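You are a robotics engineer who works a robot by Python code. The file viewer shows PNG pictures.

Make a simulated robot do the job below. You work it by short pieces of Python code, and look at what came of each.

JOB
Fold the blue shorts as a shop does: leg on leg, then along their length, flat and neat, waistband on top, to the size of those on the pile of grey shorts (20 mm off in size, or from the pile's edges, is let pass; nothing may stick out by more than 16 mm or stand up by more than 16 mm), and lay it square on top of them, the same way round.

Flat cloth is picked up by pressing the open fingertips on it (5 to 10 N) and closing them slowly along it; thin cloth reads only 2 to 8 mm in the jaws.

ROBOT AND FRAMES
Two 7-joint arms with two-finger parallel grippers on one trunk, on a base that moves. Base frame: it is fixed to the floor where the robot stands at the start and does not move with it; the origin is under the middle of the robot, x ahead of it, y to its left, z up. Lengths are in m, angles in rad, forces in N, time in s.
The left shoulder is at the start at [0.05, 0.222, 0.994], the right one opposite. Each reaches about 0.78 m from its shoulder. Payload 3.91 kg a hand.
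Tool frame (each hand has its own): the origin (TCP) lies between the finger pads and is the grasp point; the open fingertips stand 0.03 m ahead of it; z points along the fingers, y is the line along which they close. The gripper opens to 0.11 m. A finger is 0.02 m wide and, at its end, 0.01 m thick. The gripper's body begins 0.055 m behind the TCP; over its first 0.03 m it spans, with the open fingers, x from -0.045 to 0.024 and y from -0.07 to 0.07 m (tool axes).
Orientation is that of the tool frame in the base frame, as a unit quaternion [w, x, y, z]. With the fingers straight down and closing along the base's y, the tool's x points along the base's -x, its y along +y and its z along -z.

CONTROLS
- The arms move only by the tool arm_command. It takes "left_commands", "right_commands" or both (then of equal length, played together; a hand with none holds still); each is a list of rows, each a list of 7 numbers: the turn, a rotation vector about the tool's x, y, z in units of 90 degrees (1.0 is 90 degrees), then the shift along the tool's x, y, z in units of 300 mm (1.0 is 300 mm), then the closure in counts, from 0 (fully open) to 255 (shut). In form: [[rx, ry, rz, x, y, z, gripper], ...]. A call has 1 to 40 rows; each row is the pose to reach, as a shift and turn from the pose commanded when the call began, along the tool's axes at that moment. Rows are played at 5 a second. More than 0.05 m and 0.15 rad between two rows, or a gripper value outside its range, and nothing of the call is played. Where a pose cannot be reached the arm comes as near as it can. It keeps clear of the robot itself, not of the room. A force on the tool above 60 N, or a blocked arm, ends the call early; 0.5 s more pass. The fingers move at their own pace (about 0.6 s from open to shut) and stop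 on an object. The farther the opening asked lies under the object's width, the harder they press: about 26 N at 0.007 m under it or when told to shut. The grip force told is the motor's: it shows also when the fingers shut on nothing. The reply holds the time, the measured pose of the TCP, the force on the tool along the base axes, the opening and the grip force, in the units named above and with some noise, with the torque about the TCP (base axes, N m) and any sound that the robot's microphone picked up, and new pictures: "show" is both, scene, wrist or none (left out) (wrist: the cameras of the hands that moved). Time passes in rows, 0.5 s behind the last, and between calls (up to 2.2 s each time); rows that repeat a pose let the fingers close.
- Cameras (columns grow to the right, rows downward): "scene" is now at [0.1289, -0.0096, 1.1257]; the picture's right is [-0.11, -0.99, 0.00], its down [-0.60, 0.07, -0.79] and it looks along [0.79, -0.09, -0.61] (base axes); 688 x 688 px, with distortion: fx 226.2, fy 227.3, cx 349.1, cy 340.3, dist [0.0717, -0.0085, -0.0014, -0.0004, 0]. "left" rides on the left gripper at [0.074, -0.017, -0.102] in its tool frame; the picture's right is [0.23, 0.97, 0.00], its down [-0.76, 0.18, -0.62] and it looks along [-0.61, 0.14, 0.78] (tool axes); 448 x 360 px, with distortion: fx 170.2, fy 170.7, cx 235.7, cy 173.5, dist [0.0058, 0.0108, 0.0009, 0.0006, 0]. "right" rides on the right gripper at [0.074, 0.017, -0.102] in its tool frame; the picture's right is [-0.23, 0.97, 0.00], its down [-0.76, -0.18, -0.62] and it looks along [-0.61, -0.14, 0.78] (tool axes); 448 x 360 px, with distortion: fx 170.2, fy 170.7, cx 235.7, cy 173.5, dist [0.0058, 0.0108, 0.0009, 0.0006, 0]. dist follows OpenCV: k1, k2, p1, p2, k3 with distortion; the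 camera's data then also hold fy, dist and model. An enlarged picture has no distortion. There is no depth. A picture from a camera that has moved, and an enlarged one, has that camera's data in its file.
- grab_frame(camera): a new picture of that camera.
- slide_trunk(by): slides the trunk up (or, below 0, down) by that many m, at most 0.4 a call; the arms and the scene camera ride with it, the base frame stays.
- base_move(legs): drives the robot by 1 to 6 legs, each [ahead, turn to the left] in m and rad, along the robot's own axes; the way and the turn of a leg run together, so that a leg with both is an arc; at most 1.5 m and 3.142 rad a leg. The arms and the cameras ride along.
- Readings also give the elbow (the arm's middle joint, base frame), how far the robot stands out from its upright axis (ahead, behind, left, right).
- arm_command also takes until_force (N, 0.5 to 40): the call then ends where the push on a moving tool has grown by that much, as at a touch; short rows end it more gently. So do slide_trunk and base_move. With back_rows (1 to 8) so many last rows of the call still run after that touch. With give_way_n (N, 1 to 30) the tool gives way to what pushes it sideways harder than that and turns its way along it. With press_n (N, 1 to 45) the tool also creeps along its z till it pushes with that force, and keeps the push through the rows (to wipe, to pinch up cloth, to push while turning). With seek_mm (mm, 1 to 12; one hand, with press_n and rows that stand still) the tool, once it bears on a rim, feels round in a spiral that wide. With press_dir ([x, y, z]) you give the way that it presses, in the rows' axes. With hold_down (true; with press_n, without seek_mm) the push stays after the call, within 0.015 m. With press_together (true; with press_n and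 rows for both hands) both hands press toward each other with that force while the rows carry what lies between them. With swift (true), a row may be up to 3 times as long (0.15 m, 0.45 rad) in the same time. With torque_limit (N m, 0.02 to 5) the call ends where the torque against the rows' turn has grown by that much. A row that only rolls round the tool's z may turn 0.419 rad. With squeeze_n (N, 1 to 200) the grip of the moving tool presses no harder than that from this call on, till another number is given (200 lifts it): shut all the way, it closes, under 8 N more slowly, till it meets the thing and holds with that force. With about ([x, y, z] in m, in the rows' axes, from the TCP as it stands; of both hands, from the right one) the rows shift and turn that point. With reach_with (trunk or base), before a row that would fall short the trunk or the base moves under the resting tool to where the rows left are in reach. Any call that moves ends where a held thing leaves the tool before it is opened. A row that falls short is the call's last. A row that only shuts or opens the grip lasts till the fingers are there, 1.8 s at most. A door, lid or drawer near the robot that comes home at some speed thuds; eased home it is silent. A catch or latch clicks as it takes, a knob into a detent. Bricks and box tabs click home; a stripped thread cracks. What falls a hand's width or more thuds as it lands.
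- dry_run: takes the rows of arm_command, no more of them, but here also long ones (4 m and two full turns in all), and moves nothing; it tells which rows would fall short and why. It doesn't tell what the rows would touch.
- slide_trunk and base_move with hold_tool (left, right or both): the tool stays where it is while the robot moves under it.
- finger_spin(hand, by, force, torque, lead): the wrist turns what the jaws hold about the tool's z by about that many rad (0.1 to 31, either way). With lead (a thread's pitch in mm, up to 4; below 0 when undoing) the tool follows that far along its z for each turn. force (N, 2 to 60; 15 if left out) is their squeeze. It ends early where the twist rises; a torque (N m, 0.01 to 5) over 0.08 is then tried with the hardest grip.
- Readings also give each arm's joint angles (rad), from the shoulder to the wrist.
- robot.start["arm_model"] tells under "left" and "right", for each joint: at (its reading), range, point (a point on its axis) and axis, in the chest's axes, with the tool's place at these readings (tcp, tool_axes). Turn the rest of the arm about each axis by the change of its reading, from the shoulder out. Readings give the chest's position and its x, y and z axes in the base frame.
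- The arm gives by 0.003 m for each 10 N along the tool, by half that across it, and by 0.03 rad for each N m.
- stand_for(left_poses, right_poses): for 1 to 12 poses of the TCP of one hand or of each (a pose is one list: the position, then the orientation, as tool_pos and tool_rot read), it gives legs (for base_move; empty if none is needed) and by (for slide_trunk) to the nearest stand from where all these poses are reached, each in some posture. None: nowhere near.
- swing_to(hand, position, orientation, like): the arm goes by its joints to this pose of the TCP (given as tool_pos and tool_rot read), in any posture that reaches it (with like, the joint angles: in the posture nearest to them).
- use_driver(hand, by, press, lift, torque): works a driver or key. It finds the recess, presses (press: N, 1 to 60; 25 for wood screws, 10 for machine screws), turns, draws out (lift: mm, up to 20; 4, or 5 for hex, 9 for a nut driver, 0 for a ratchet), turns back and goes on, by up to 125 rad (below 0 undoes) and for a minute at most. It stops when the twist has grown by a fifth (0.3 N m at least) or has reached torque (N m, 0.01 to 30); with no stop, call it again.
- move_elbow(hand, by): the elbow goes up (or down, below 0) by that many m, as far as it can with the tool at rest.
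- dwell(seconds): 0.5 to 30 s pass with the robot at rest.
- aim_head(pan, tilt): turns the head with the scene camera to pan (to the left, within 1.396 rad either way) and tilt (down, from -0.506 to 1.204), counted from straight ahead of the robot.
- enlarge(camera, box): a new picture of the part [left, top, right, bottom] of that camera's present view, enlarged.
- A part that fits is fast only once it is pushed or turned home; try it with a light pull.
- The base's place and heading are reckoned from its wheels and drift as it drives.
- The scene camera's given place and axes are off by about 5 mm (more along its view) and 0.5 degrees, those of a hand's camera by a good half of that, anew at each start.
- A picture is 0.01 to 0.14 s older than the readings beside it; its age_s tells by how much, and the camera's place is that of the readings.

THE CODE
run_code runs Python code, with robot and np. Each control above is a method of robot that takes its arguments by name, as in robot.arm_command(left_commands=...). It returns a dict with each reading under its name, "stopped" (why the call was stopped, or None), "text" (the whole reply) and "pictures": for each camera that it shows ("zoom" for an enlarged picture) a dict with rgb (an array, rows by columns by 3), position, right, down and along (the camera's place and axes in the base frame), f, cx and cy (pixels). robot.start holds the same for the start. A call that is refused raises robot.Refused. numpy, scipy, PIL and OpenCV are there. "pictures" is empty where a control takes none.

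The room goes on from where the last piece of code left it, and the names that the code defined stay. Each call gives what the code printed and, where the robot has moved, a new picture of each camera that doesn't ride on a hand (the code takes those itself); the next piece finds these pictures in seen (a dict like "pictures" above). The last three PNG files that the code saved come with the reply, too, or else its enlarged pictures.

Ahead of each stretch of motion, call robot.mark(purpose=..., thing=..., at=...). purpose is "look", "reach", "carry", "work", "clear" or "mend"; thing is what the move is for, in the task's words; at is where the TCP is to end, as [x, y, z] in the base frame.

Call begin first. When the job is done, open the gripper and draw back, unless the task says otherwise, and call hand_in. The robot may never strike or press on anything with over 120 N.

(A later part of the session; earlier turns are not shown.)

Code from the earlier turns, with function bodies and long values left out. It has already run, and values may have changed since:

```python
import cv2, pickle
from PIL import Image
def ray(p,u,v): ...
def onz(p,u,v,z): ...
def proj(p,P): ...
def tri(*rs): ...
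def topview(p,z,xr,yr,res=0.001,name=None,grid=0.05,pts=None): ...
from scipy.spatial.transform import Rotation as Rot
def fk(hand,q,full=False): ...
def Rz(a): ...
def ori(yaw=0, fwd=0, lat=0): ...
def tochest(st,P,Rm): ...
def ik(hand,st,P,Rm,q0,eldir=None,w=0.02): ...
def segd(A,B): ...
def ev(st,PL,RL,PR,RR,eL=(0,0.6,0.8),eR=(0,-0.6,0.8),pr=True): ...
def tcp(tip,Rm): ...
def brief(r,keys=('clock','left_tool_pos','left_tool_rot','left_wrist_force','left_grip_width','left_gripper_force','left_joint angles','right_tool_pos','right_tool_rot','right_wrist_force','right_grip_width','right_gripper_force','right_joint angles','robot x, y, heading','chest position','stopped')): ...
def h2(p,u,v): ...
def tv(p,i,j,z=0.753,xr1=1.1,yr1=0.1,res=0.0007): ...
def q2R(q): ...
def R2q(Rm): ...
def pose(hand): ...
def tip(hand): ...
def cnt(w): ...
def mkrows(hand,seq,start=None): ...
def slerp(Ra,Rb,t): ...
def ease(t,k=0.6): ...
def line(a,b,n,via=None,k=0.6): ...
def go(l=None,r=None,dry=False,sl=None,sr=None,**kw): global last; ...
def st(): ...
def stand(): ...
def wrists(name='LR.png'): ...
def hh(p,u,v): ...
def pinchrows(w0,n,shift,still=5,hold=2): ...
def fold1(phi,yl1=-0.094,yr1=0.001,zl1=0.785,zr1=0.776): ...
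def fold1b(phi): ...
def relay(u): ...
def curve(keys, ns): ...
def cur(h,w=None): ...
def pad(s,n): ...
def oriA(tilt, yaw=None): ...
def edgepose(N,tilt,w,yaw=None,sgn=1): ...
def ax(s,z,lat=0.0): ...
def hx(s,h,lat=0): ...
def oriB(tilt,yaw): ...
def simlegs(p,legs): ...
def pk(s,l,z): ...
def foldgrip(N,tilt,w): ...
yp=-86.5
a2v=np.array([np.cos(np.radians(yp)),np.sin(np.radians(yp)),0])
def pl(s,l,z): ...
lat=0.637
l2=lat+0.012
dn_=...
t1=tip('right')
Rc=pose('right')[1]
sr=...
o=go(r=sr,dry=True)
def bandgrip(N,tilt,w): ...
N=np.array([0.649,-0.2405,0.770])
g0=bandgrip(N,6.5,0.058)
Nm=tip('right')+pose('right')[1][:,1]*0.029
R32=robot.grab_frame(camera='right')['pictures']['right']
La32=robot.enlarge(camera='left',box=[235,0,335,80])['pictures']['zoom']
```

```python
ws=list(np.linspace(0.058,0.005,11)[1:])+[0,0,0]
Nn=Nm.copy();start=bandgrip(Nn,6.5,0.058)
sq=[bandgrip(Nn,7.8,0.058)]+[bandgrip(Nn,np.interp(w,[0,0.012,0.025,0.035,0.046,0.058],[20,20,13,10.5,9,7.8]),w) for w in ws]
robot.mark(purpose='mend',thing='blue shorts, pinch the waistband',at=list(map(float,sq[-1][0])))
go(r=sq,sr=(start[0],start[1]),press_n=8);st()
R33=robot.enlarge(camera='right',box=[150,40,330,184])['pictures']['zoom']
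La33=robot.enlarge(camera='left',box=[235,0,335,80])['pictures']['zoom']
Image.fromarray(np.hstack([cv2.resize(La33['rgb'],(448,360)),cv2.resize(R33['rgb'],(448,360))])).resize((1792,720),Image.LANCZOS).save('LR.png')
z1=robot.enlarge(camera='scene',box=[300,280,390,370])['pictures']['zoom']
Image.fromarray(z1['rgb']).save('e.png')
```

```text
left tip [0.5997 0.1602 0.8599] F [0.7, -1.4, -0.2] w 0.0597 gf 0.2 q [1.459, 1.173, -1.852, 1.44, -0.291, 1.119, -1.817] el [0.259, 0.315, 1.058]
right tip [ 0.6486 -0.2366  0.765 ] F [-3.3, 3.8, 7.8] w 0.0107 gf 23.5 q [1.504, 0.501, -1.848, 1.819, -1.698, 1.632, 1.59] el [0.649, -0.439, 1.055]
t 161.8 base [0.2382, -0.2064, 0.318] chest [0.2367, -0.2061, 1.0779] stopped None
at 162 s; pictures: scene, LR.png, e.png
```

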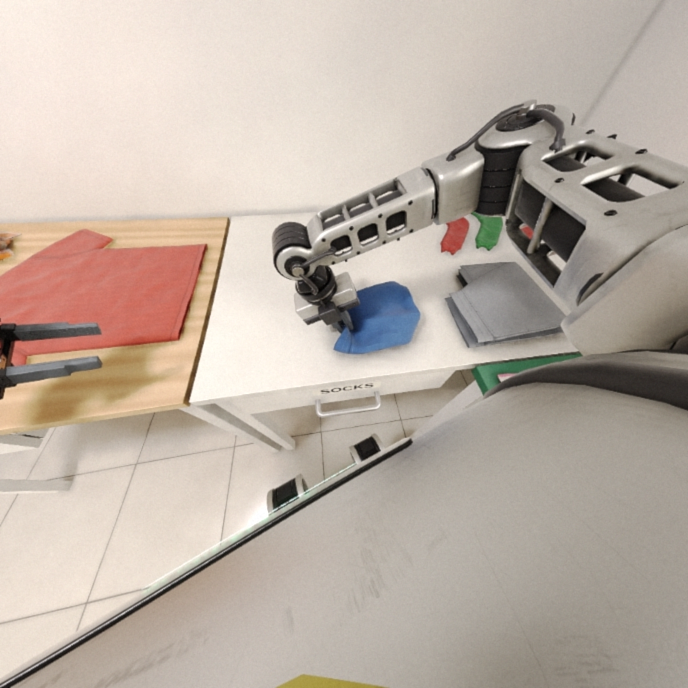

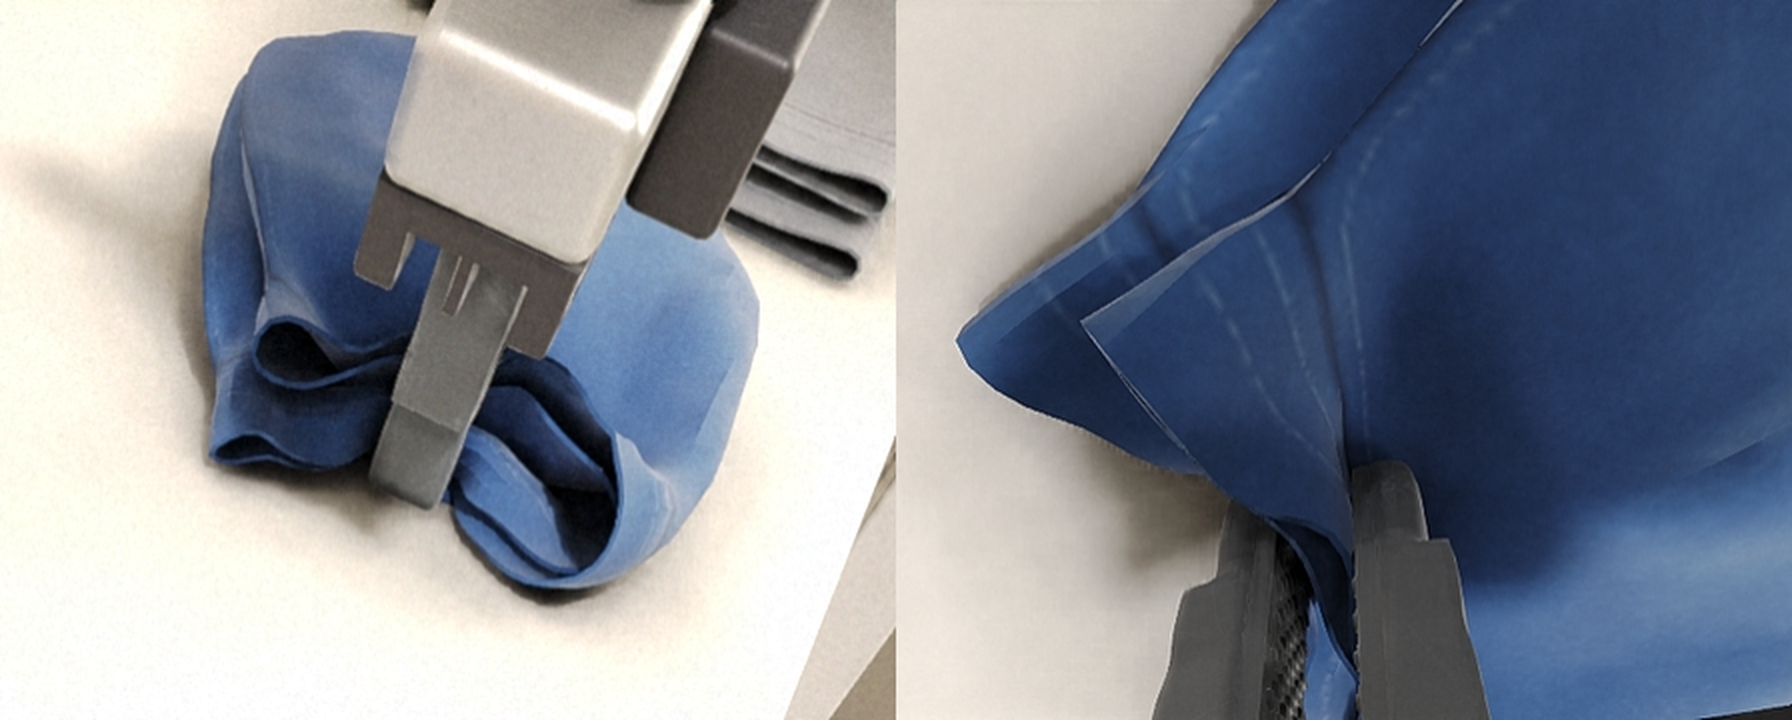

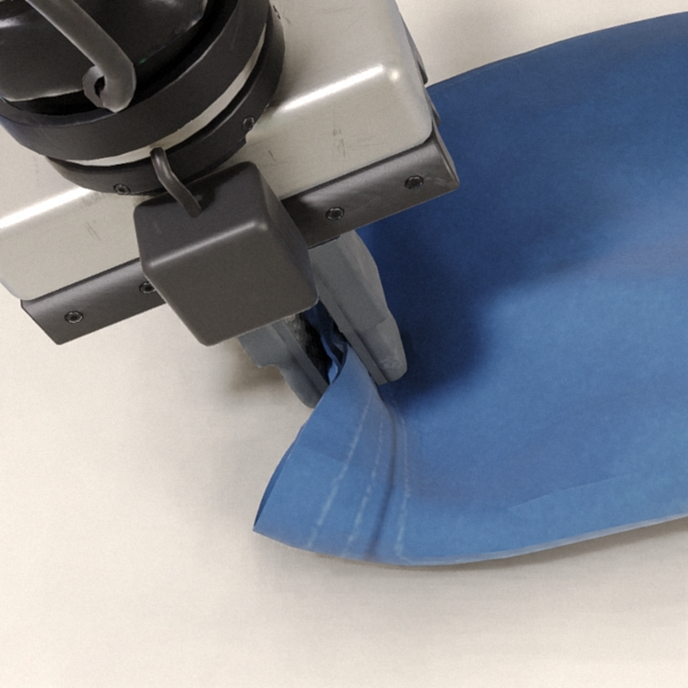

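```python
t1=tip('right')
sr=curve([cur('right',0.0),(t1+[0.001,-0.008,0.04],oriB(20,yp),0.0),(t1+[0.005,-0.07,0.17],oriB(14,yp),0.0),(t1+[0.007,-0.11,0.28],oriB(8,yp),0.0),(t1+[0.007,-0.12,0.365],oriB(4,yp),0.0)],[3,5,4,4])
o=go(r=sr,dry=True)
if 'every row' in o['text']:
    robot.mark(purpose='mend',thing='blue shorts, hang out by the waistband',at=list(map(float,sr[-1][0])))
    go(r=sr);st()
    L34,R34=wrists()
    z1=robot.enlarge(camera='scene',box=[290,90,570,370])['pictures']['zoom']
    Image.fromarray(z1['rgb']).resize((1032,1032),Image.LANCZOS).save('e.png')
```

```text
every row is in reach
left tip [0.6001 0.1599 0.8598] F [-1.5, -1.0, -0.6] w 0.0597 gf 0.0 q [1.461, 1.173, -1.85, 1.442, -0.291, 1.119, -1.815] el [0.259, 0.315, 1.057]
right tip [ 0.6561 -0.3583  1.1268] F [-0.6, -0.6, -1.8] w 0.0104 gf 22.4 q [2.545, 0.911, -1.909, 1.735, -0.953, 1.988, 1.087] el [0.533, -0.579, 1.237]
t 165.6 base [0.2382, -0.2065, 0.318] chest [0.2374, -0.2064, 1.0773] stopped None
at 167 s; pictures: scene, LR.png, e.png
```

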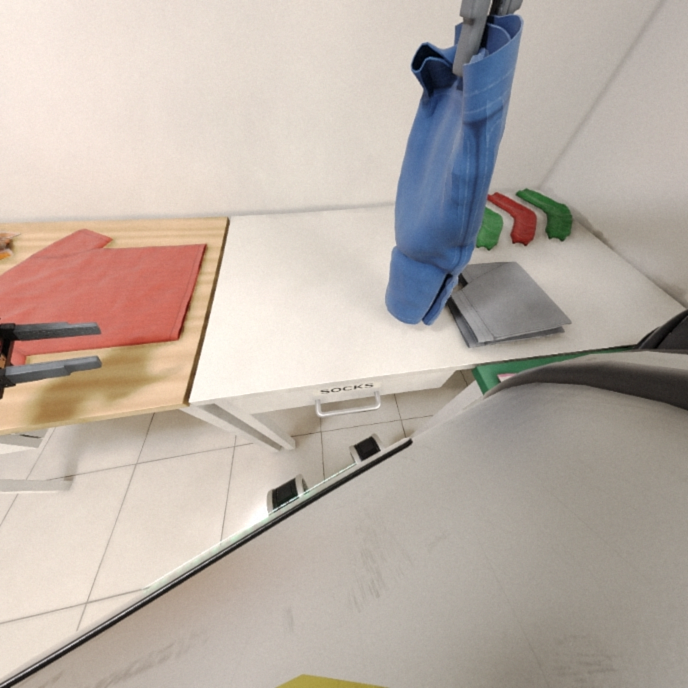

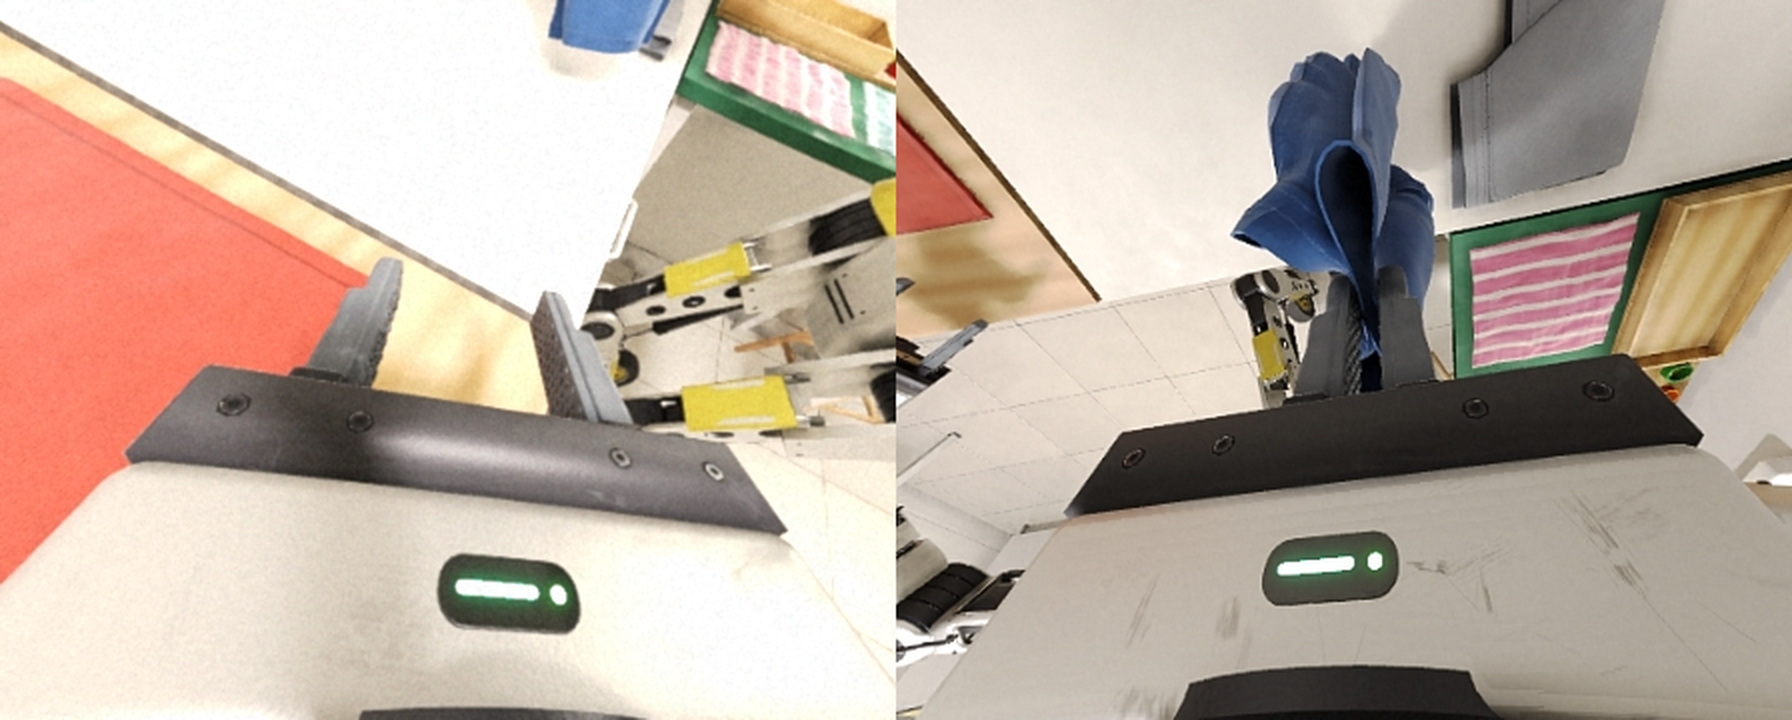

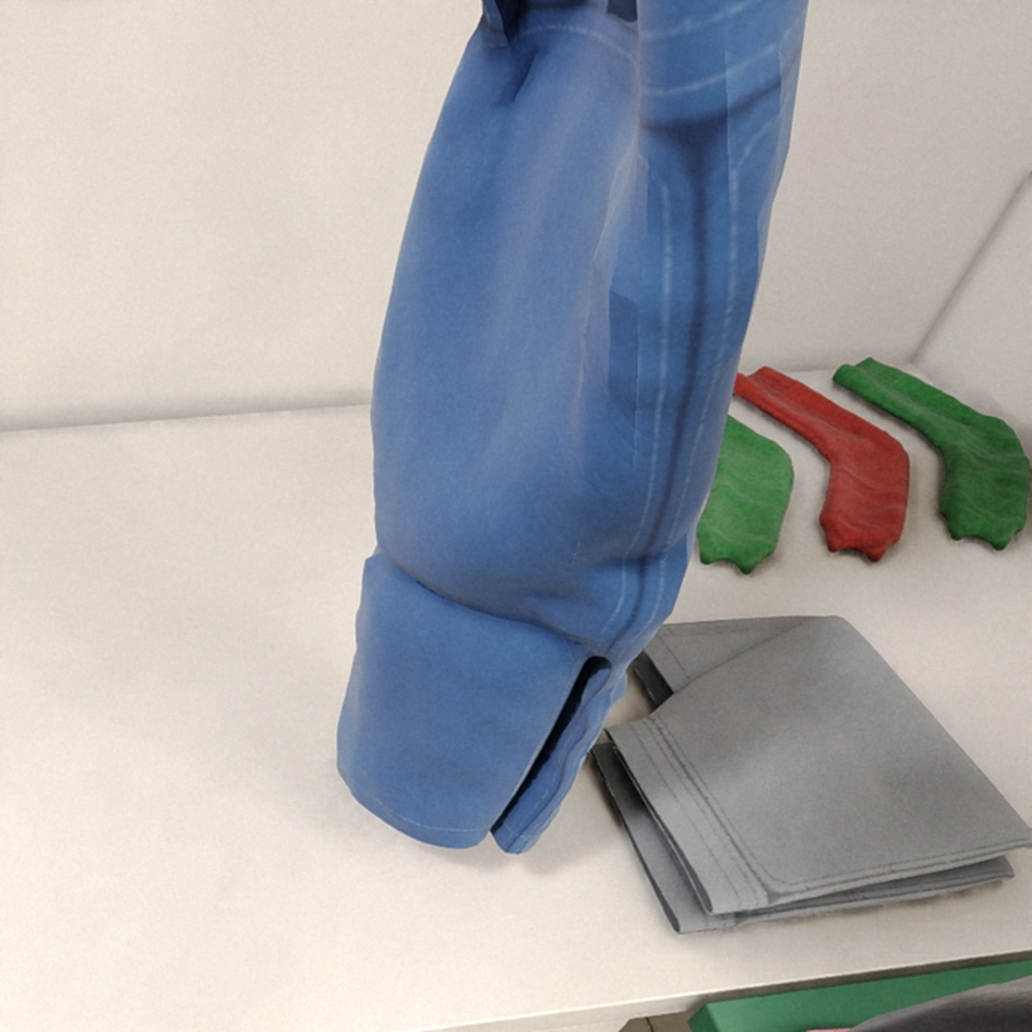

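```python
a=robot.enlarge(camera='left',box=[262,0,347,68])['pictures']['zoom']
b=robot.enlarge(camera='right',box=[150,10,310,138])['pictures']['zoom']
Image.fromarray(np.hstack([a['rgb'],b['rgb']])).resize((1792,720),Image.LANCZOS).save('c.png')
z1=robot.enlarge(camera='scene',box=[375,235,475,335])['pictures']['zoom']
Image.fromarray(z1['rgb']).save('e.png')
z2=robot.enlarge(camera='scene',box=[400,0,540,140])['pictures']['zoom']
Image.fromarray(z2['rgb']).save('d.png')
La34,Z34=a,z1
```

```text
at 171 s; pictures: c.png, e.png, d.png
```

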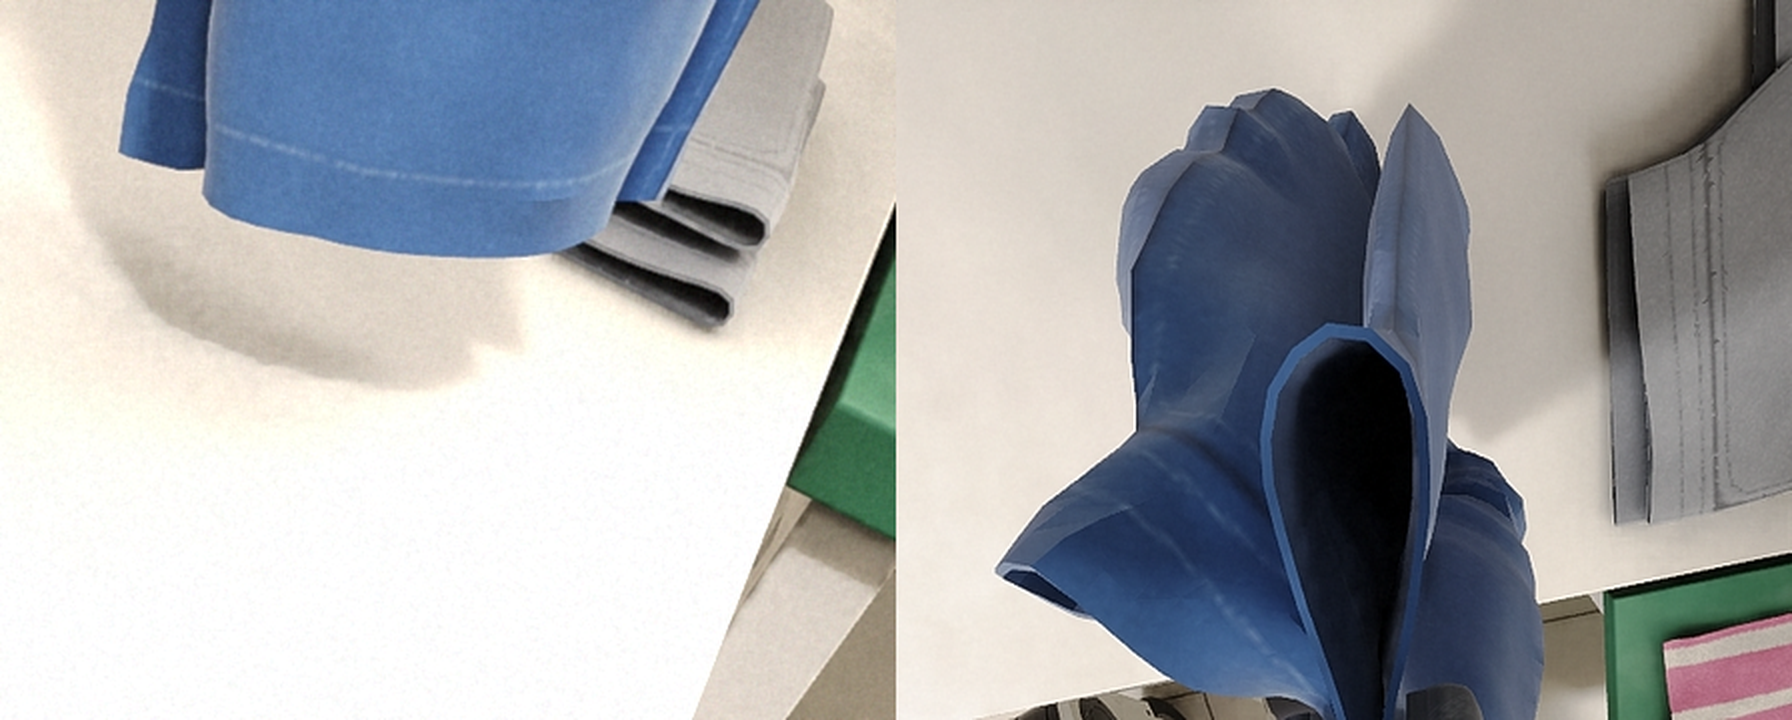

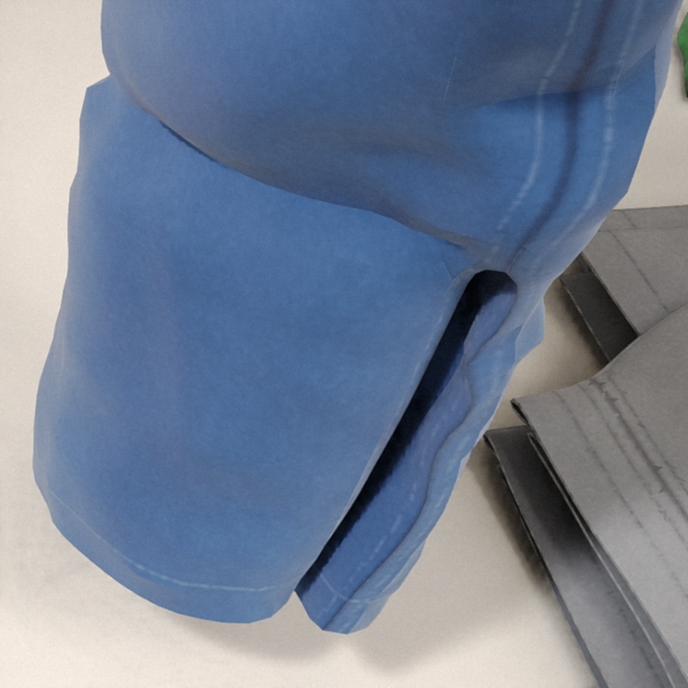

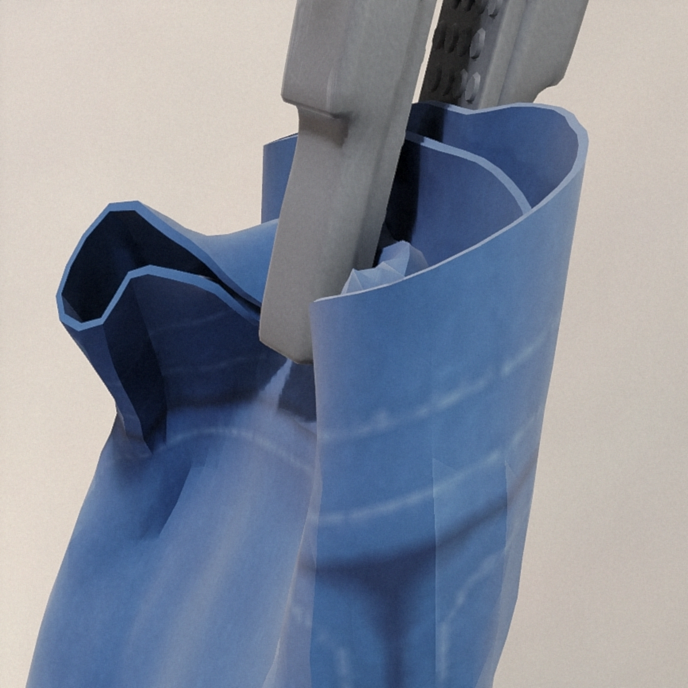

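```python
xg=0.655
sr=curve([cur('right',0.0),(np.array([xg,-0.31,1.088]),oriB(2,yp),0.0),(np.array([xg,-0.23,1.025]),oriB(2,yp),0.0),(np.array([xg,-0.13,0.97]),oriB(4,yp),0.0),(np.array([xg,-0.06,0.945]),oriB(6,yp),0.0)],[3,3,4,4])
o=go(r=sr,dry=True)
if 'every row' in o['text']:
    robot.mark(purpose='mend',thing='blue shorts, flatten the legs',at=list(map(float,sr[-1][0])))
    go(r=sr);st()
    L35,R35=wrists()
    z1=robot.enlarge(camera='scene',box=[190,170,420,400])['pictures']['zoom']
    Image.fromarray(z1['rgb']).resize((1032,1032),Image.LANCZOS).save('e.png')
```

```text
every row is in reach
left tip [0.6002 0.1599 0.8598] F [-0.8, -0.6, 0.1] w 0.0597 gf 0.1 q [1.463, 1.175, -1.85, 1.442, -0.293, 1.119, -1.813] el [0.259, 0.315, 1.057]
right tip [ 0.6536 -0.0587  0.9453] F [-0.9, -0.5, -1.5] w 0.0104 gf 22.3 q [2.065, 0.052, -1.953, 1.365, -1.025, 1.468, 1.407] el [0.606, -0.317, 1.212]
t 176.3 base [0.2382, -0.2064, 0.318] chest [0.2374, -0.2063, 1.0771] stopped None
at 177 s; pictures: scene, LR.png, e.png
```

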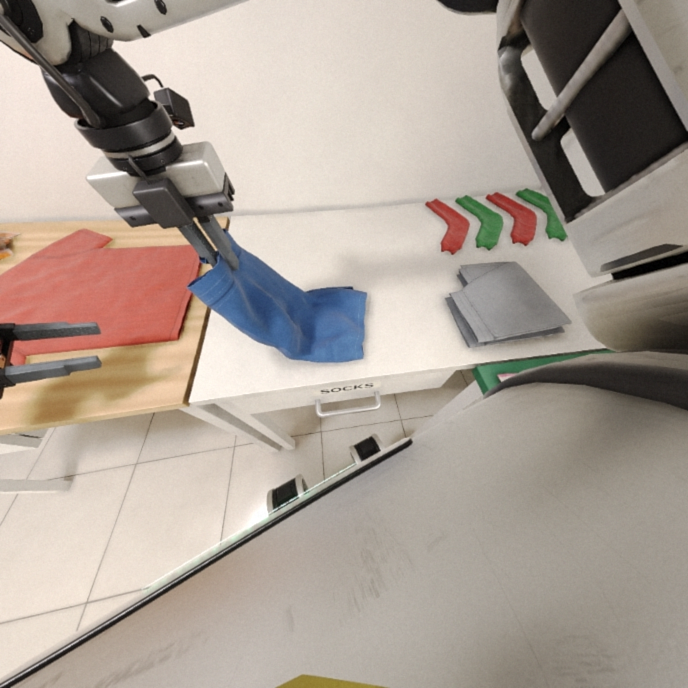

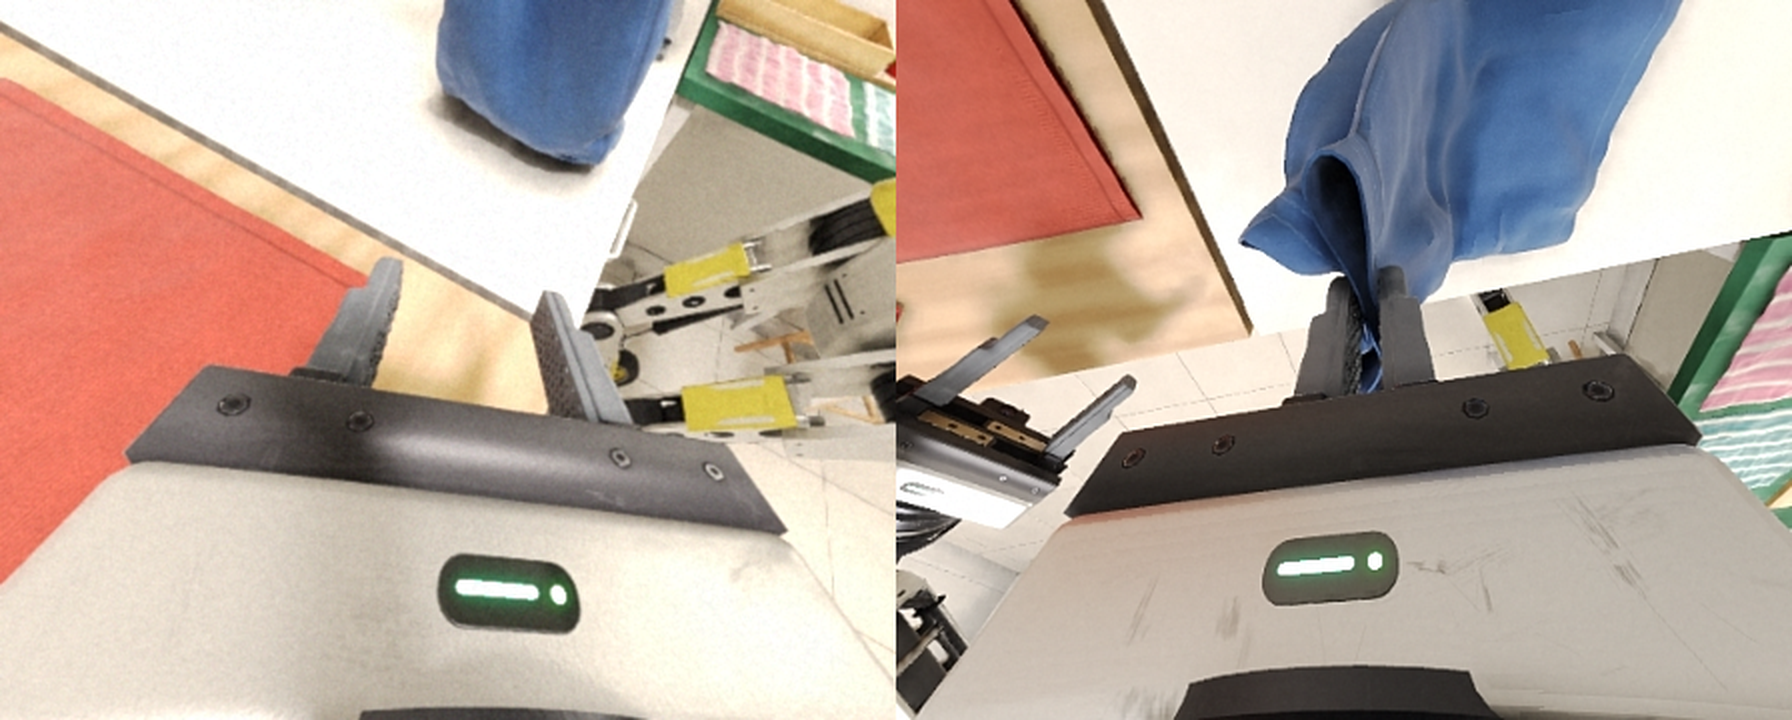

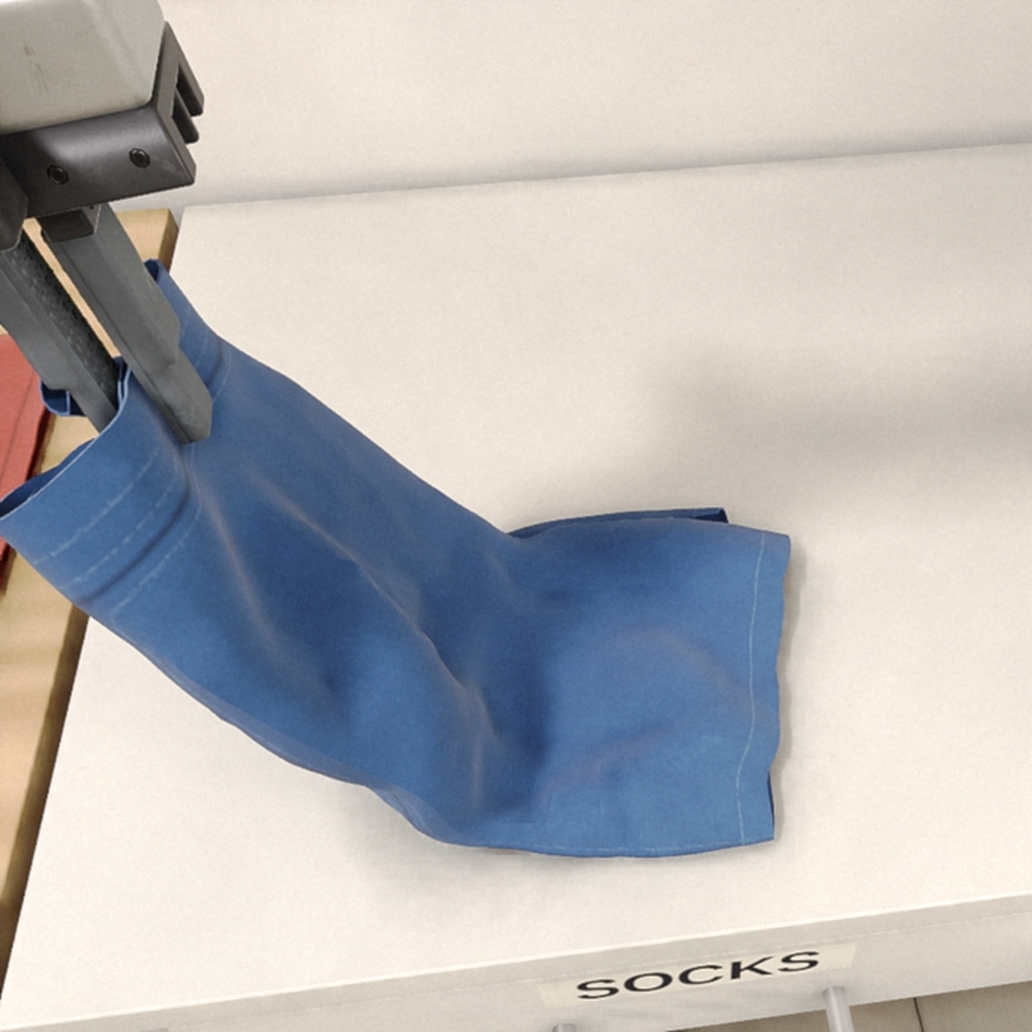

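```python
sr=curve([cur('right',0.0),(np.array([xg,-0.045,1.03]),oriB(-2,yp),0.0),(np.array([xg,-0.04,1.125]),oriB(-12,yp),0.0),(np.array([xg,-0.07,1.118]),oriB(-14,yp),0.0),(np.array([xg,-0.15,1.065]),oriB(-14,yp),0.0),(np.array([xg+0.002,-0.25,1.005]),oriB(-14,yp),0.0),(np.array([xg+0.006,-0.37,0.955]),oriB(-14,yp),0.0)],[4,5,3,4,4,6])
o=go(r=sr,dry=True)
if 'every row' in o['text']:
    robot.mark(purpose='mend',thing='blue shorts, trail the legs flat',at=list(map(float,sr[-1][0])))
    go(r=sr);st()
    L36,R36=wrists()
    z1=robot.enlarge(camera='scene',box=[270,170,500,400])['pictures']['zoom']
    Image.fromarray(z1['rgb']).resize((1032,1032),Image.LANCZOS).save('e.png')
    _=topview(z1,0.764,(0.52,0.84),(-0.45,-0.10),res=0.0004,grid=0.02,name='top1.png')
```

```text
every row is in reach
left tip [0.6002 0.16   0.8598] F [0.1, 0.5, -1.1] w 0.0597 gf 0.0 q [1.461, 1.173, -1.85, 1.442, -0.291, 1.119, -1.815] el [0.259, 0.315, 1.057]
right tip [ 0.662  -0.3699  0.9553] F [-0.1, 1.8, -2.1] w 0.007 gf 14.4 q [2.176, 1.381, -1.901, 2.103, -1.204, 1.541, 0.988] el [0.505, -0.657, 1.115]
t 182.5 base [0.2382, -0.2065, 0.318] chest [0.2374, -0.2062, 1.0775] stopped None
at 183 s; pictures: scene, LR.png, e.png, top1.png
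```

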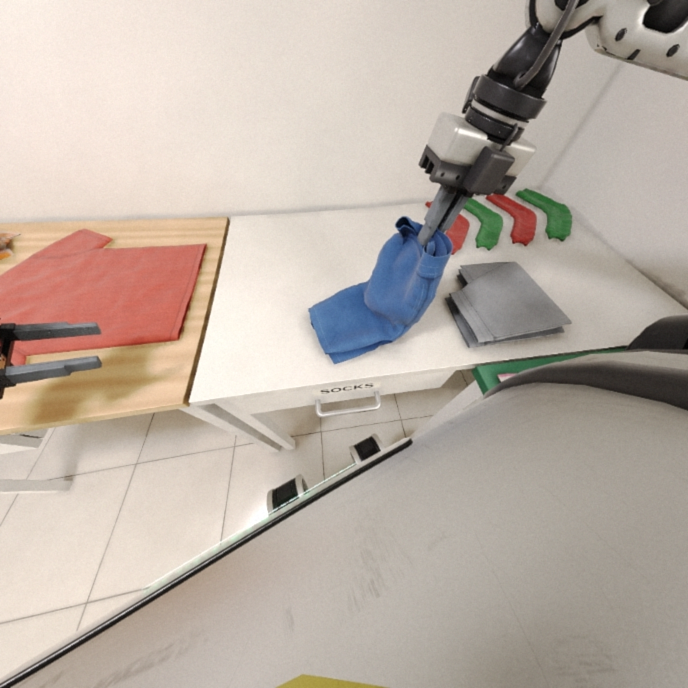

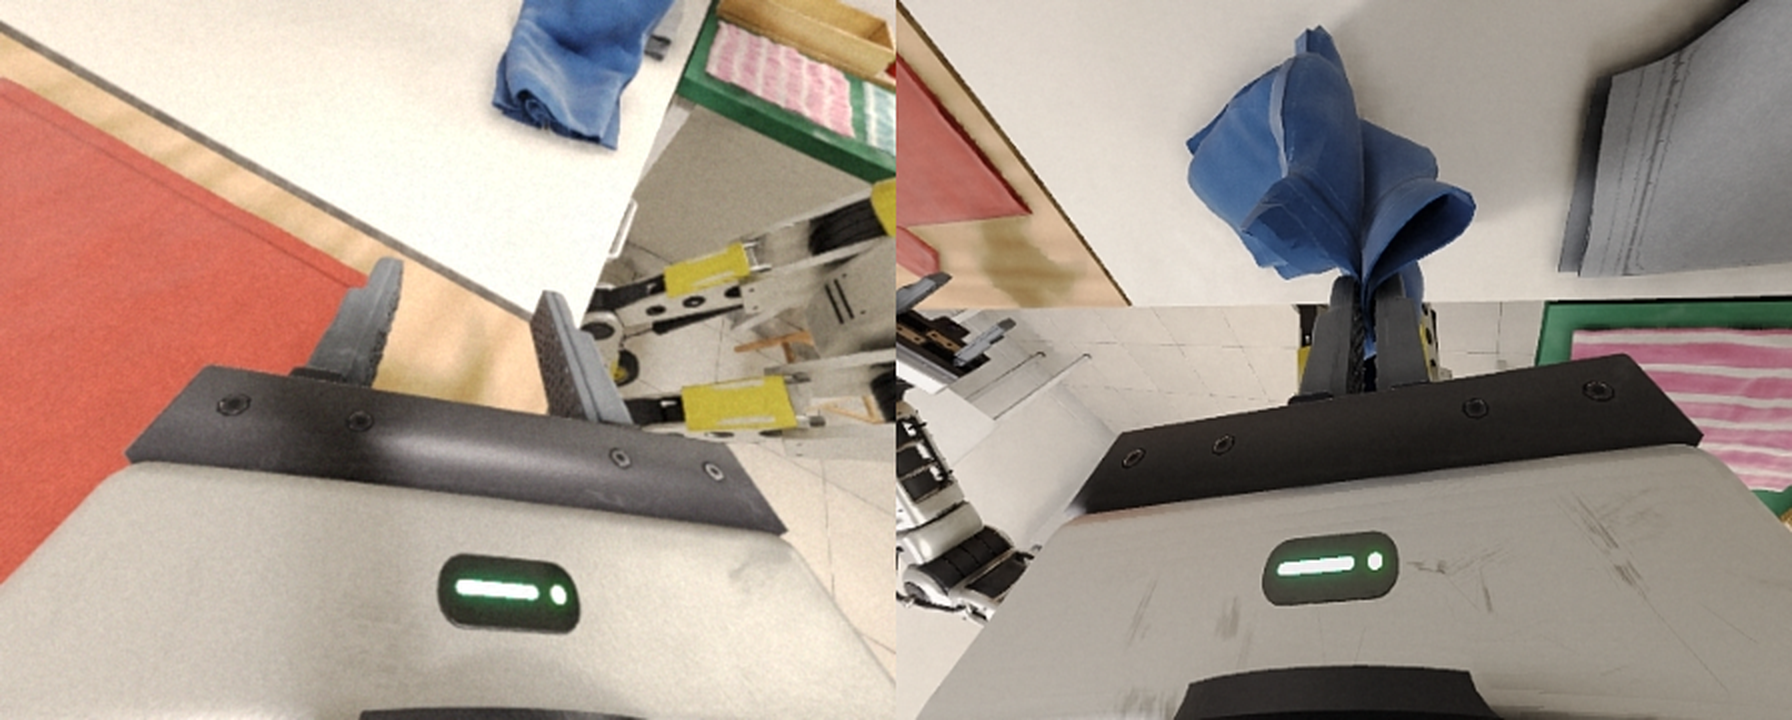

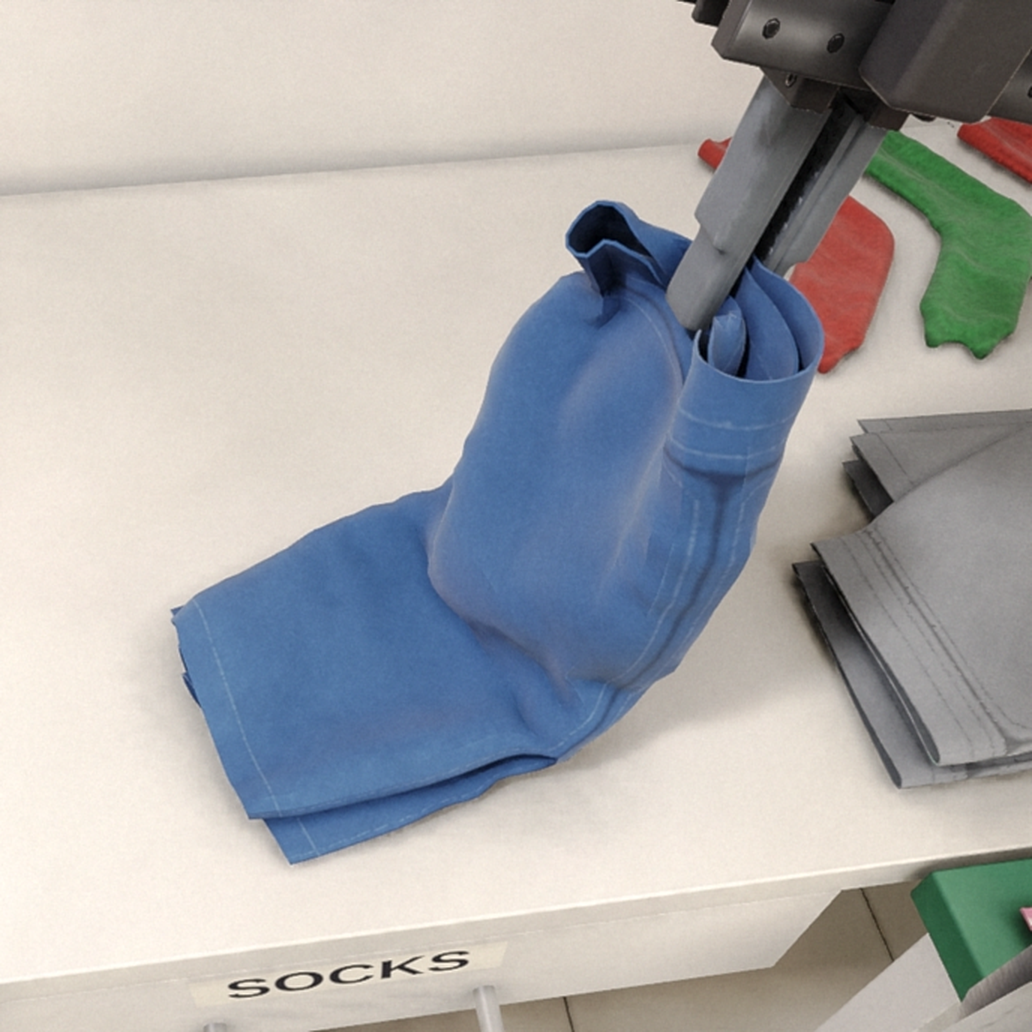

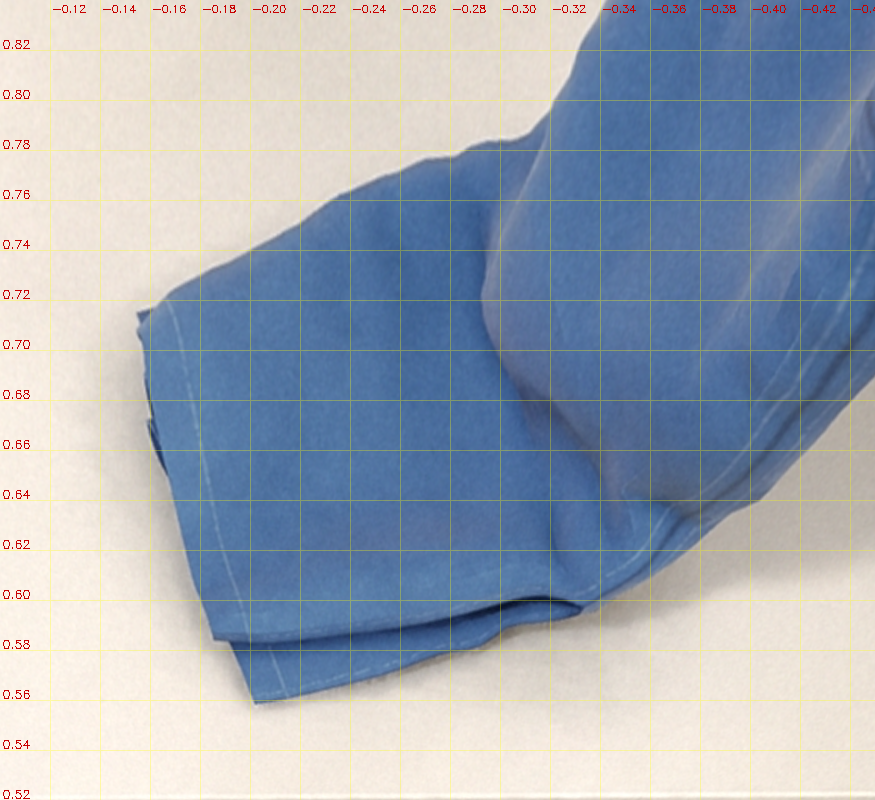

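```python
def rollB(tilt,roll,yaw=None):
    # roll>0: fingers point toward the seam side (toward the robot)
    y_=yp if yaw is None else yaw
    a_=np.array([np.cos(np.radians(y_)),np.sin(np.radians(y_)),0])
    return Rot.from_rotvec(-np.radians(roll)*a_).as_matrix()@oriB(tilt,y_)
print(rollB(0,10)[:,2])
sr=curve([cur('right',0.0),(np.array([0.70,-0.27,1.06]),rollB(-14,2),0.0),(np.array([0.765,-0.16,1.135]),rollB(-14,5),0.0)],[6,7])
o=go(r=sr,dry=True)
if 'every row' in o['text']:
    robot.mark(purpose='mend',thing='blue shorts, hang out by the waistband',at=list(map(float,sr[-1][0])))
    go(r=sr);st()
    a=robot.enlarge(camera='left',box=[180,0,320,112])['pictures']['zoom']
    b=robot.grab_frame(camera='right')['pictures']['right']
    Image.fromarray(np.hstack([cv2.resize(a['rgb'],(448,360)),b['rgb']])).resize((1792,720),Image.LANCZOS).save('c.png')
    z1=robot.enlarge(camera='scene',box=[170,30,470,330])['pictures']['zoom']
    Image.fromarray(z1['rgb']).resize((1032,1032),Image.LANCZOS).save('e.png')
    La37,Z37=a,z1
```

```text
[-0.1733 -0.0106 -0.9848]
every row is in reach
left tip [0.6001 0.1599 0.8598] F [0.3, -1.2, -0.2] w 0.0597 gf 0.1 q [1.461, 1.173, -1.852, 1.44, -0.291, 1.119, -1.817] el [0.259, 0.315, 1.058]
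right tip [ 0.7642 -0.1604  1.1359] F [-1.5, 1.4, -1.5] w 0.007 gf 14.1 q [2.18, 0.347, -1.775, 0.897, -0.885, 1.805, 0.906] el [0.605, -0.408, 1.238]
t 186.0 base [0.2382, -0.2064, 0.318] chest [0.2373, -0.2065, 1.0779] stopped None
at 188 s; pictures: scene, c.png, e.png
```

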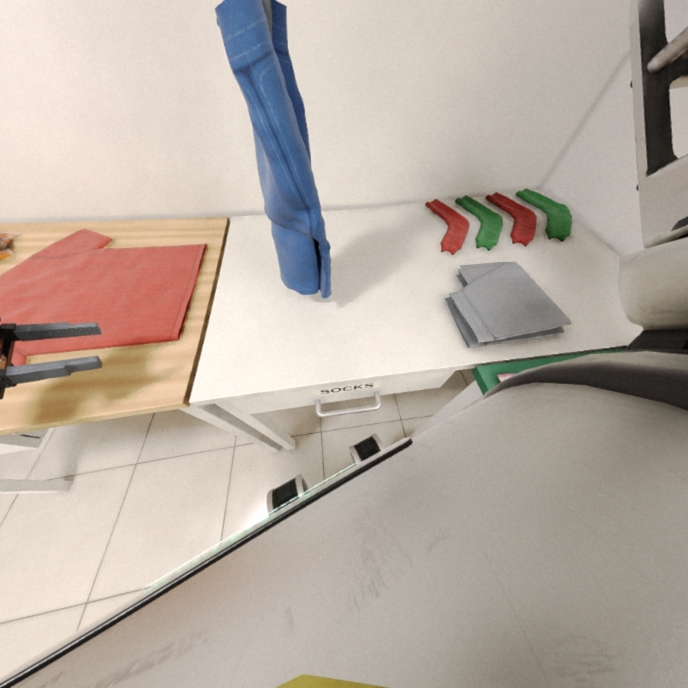

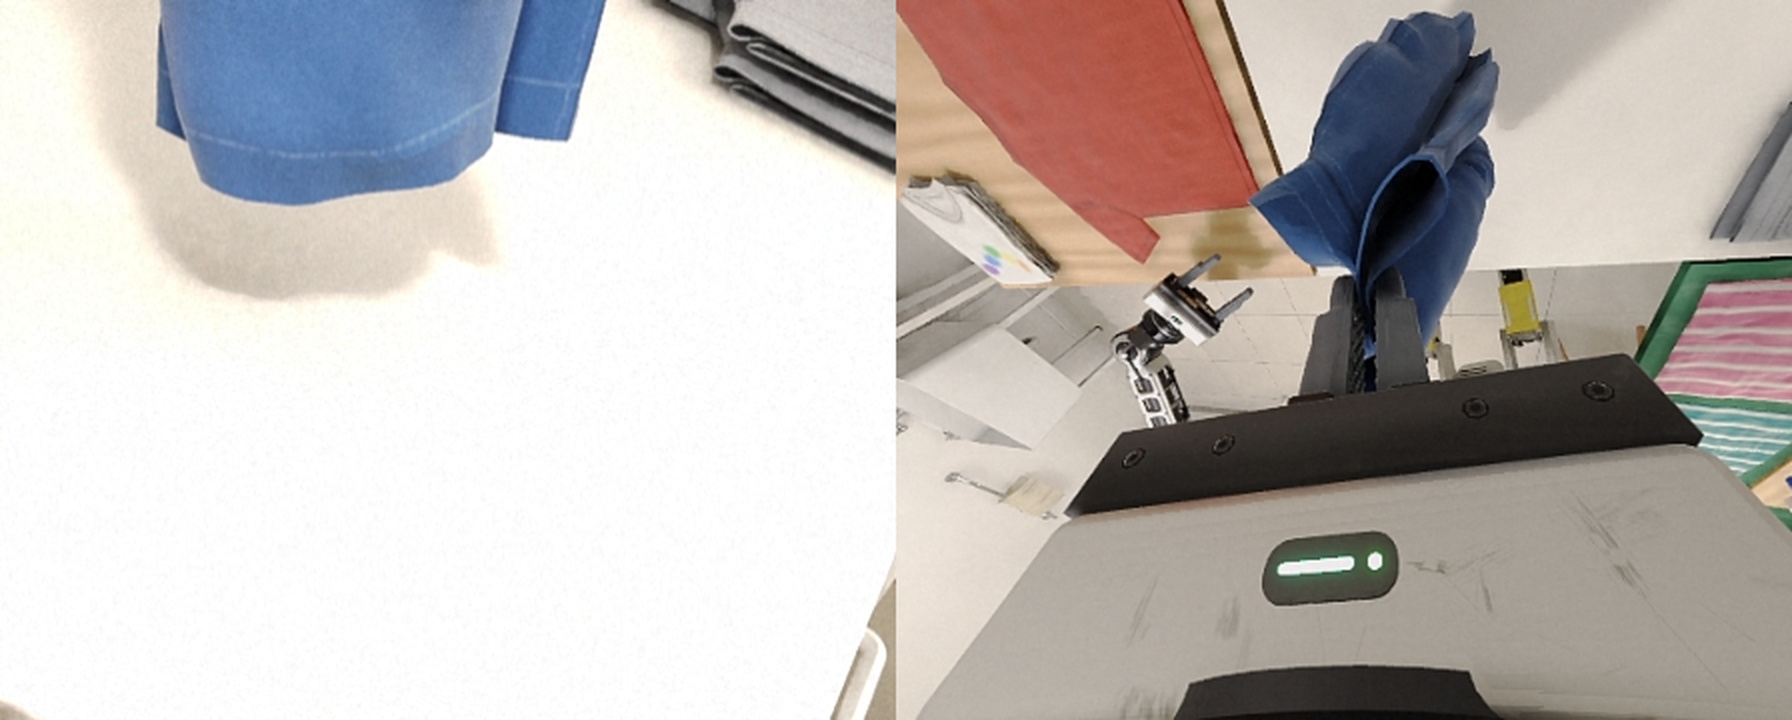

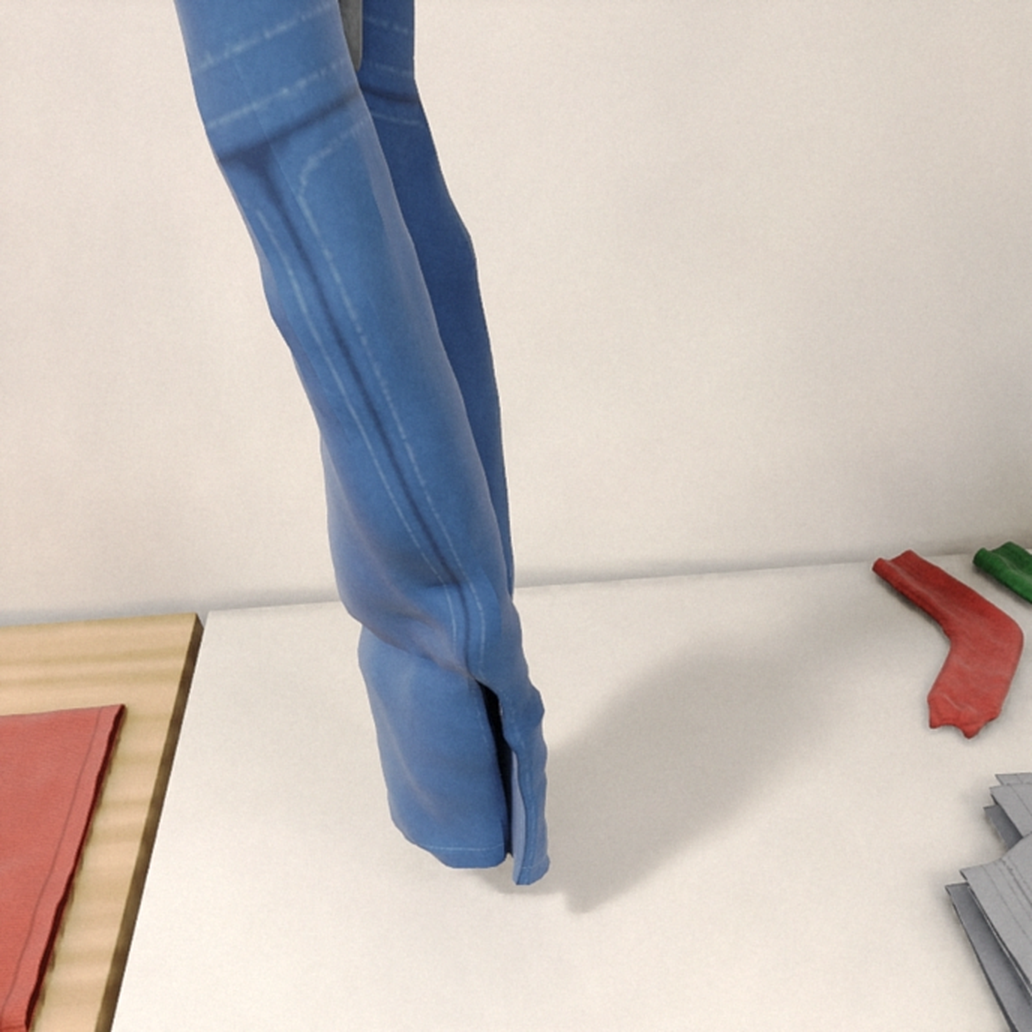

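```python
sr=curve([cur('right',0.0),(np.array([0.752,-0.163,1.098]),rollB(-14,5),0.0),(np.array([0.70,-0.18,1.06]),rollB(-14,6),0.0),(np.array([0.655,-0.225,1.02]),rollB(-14,6),0.0),(np.array([0.64,-0.30,0.98]),rollB(-14,4),0.0),(np.array([0.645,-0.385,0.95]),rollB(-14,2),0.0)],[3,4,4,4,5])
o=go(r=sr,dry=True)
def look(box,z,xr,yr,lbox=(235,0,335,80)):
    global Zl,Ll,Rl_
    Ll=robot.enlarge(camera='left',box=list(lbox))['pictures']['zoom']
    Rl_=robot.grab_frame(camera='right')['pictures']['right']
    Image.fromarray(np.hstack([cv2.resize(Ll['rgb'],(448,360)),Rl_['rgb']])).resize((1792,720),Image.LANCZOS).save('c.png')
    Zl=robot.enlarge(camera='scene',box=list(box))['pictures']['zoom']
    Image.fromarray(Zl['rgb']).resize((1032,1032),Image.LANCZOS).save('e.png')
    topview(Zl,z,xr,yr,res=0.0004 if yr[1]-yr[0]<0.45 else 0.0005,grid=0.02,name='top1.png')
if 'every row' in o['text']:
    robot.mark(purpose='mend',thing='blue shorts, trail the legs flat',at=list(map(float,sr[-1][0])))
    go(r=sr);st()
    look((270,170,500,400),0.764,(0.52,0.88),(-0.45,-0.10),(215,0,335,96))
```

```text
every row is in reach
left tip [0.6002 0.16   0.8599] F [0.9, -1.0, -0.8] w 0.0597 gf 0.1 q [1.461, 1.173, -1.852, 1.44, -0.291, 1.119, -1.815] el [0.259, 0.315, 1.058]
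right tip [ 0.6457 -0.385   0.9487] F [-1.0, 1.6, -1.8] w 0.007 gf 13.9 q [2.197, 1.452, -1.92, 2.143, -1.197, 1.578, 0.976] el [0.489, -0.667, 1.104]
t 194.8 base [0.2382, -0.2065, 0.318] chest [0.2373, -0.2063, 1.0777] stopped None
at 195 s; pictures: scene, c.png, e.png, top1.png
```

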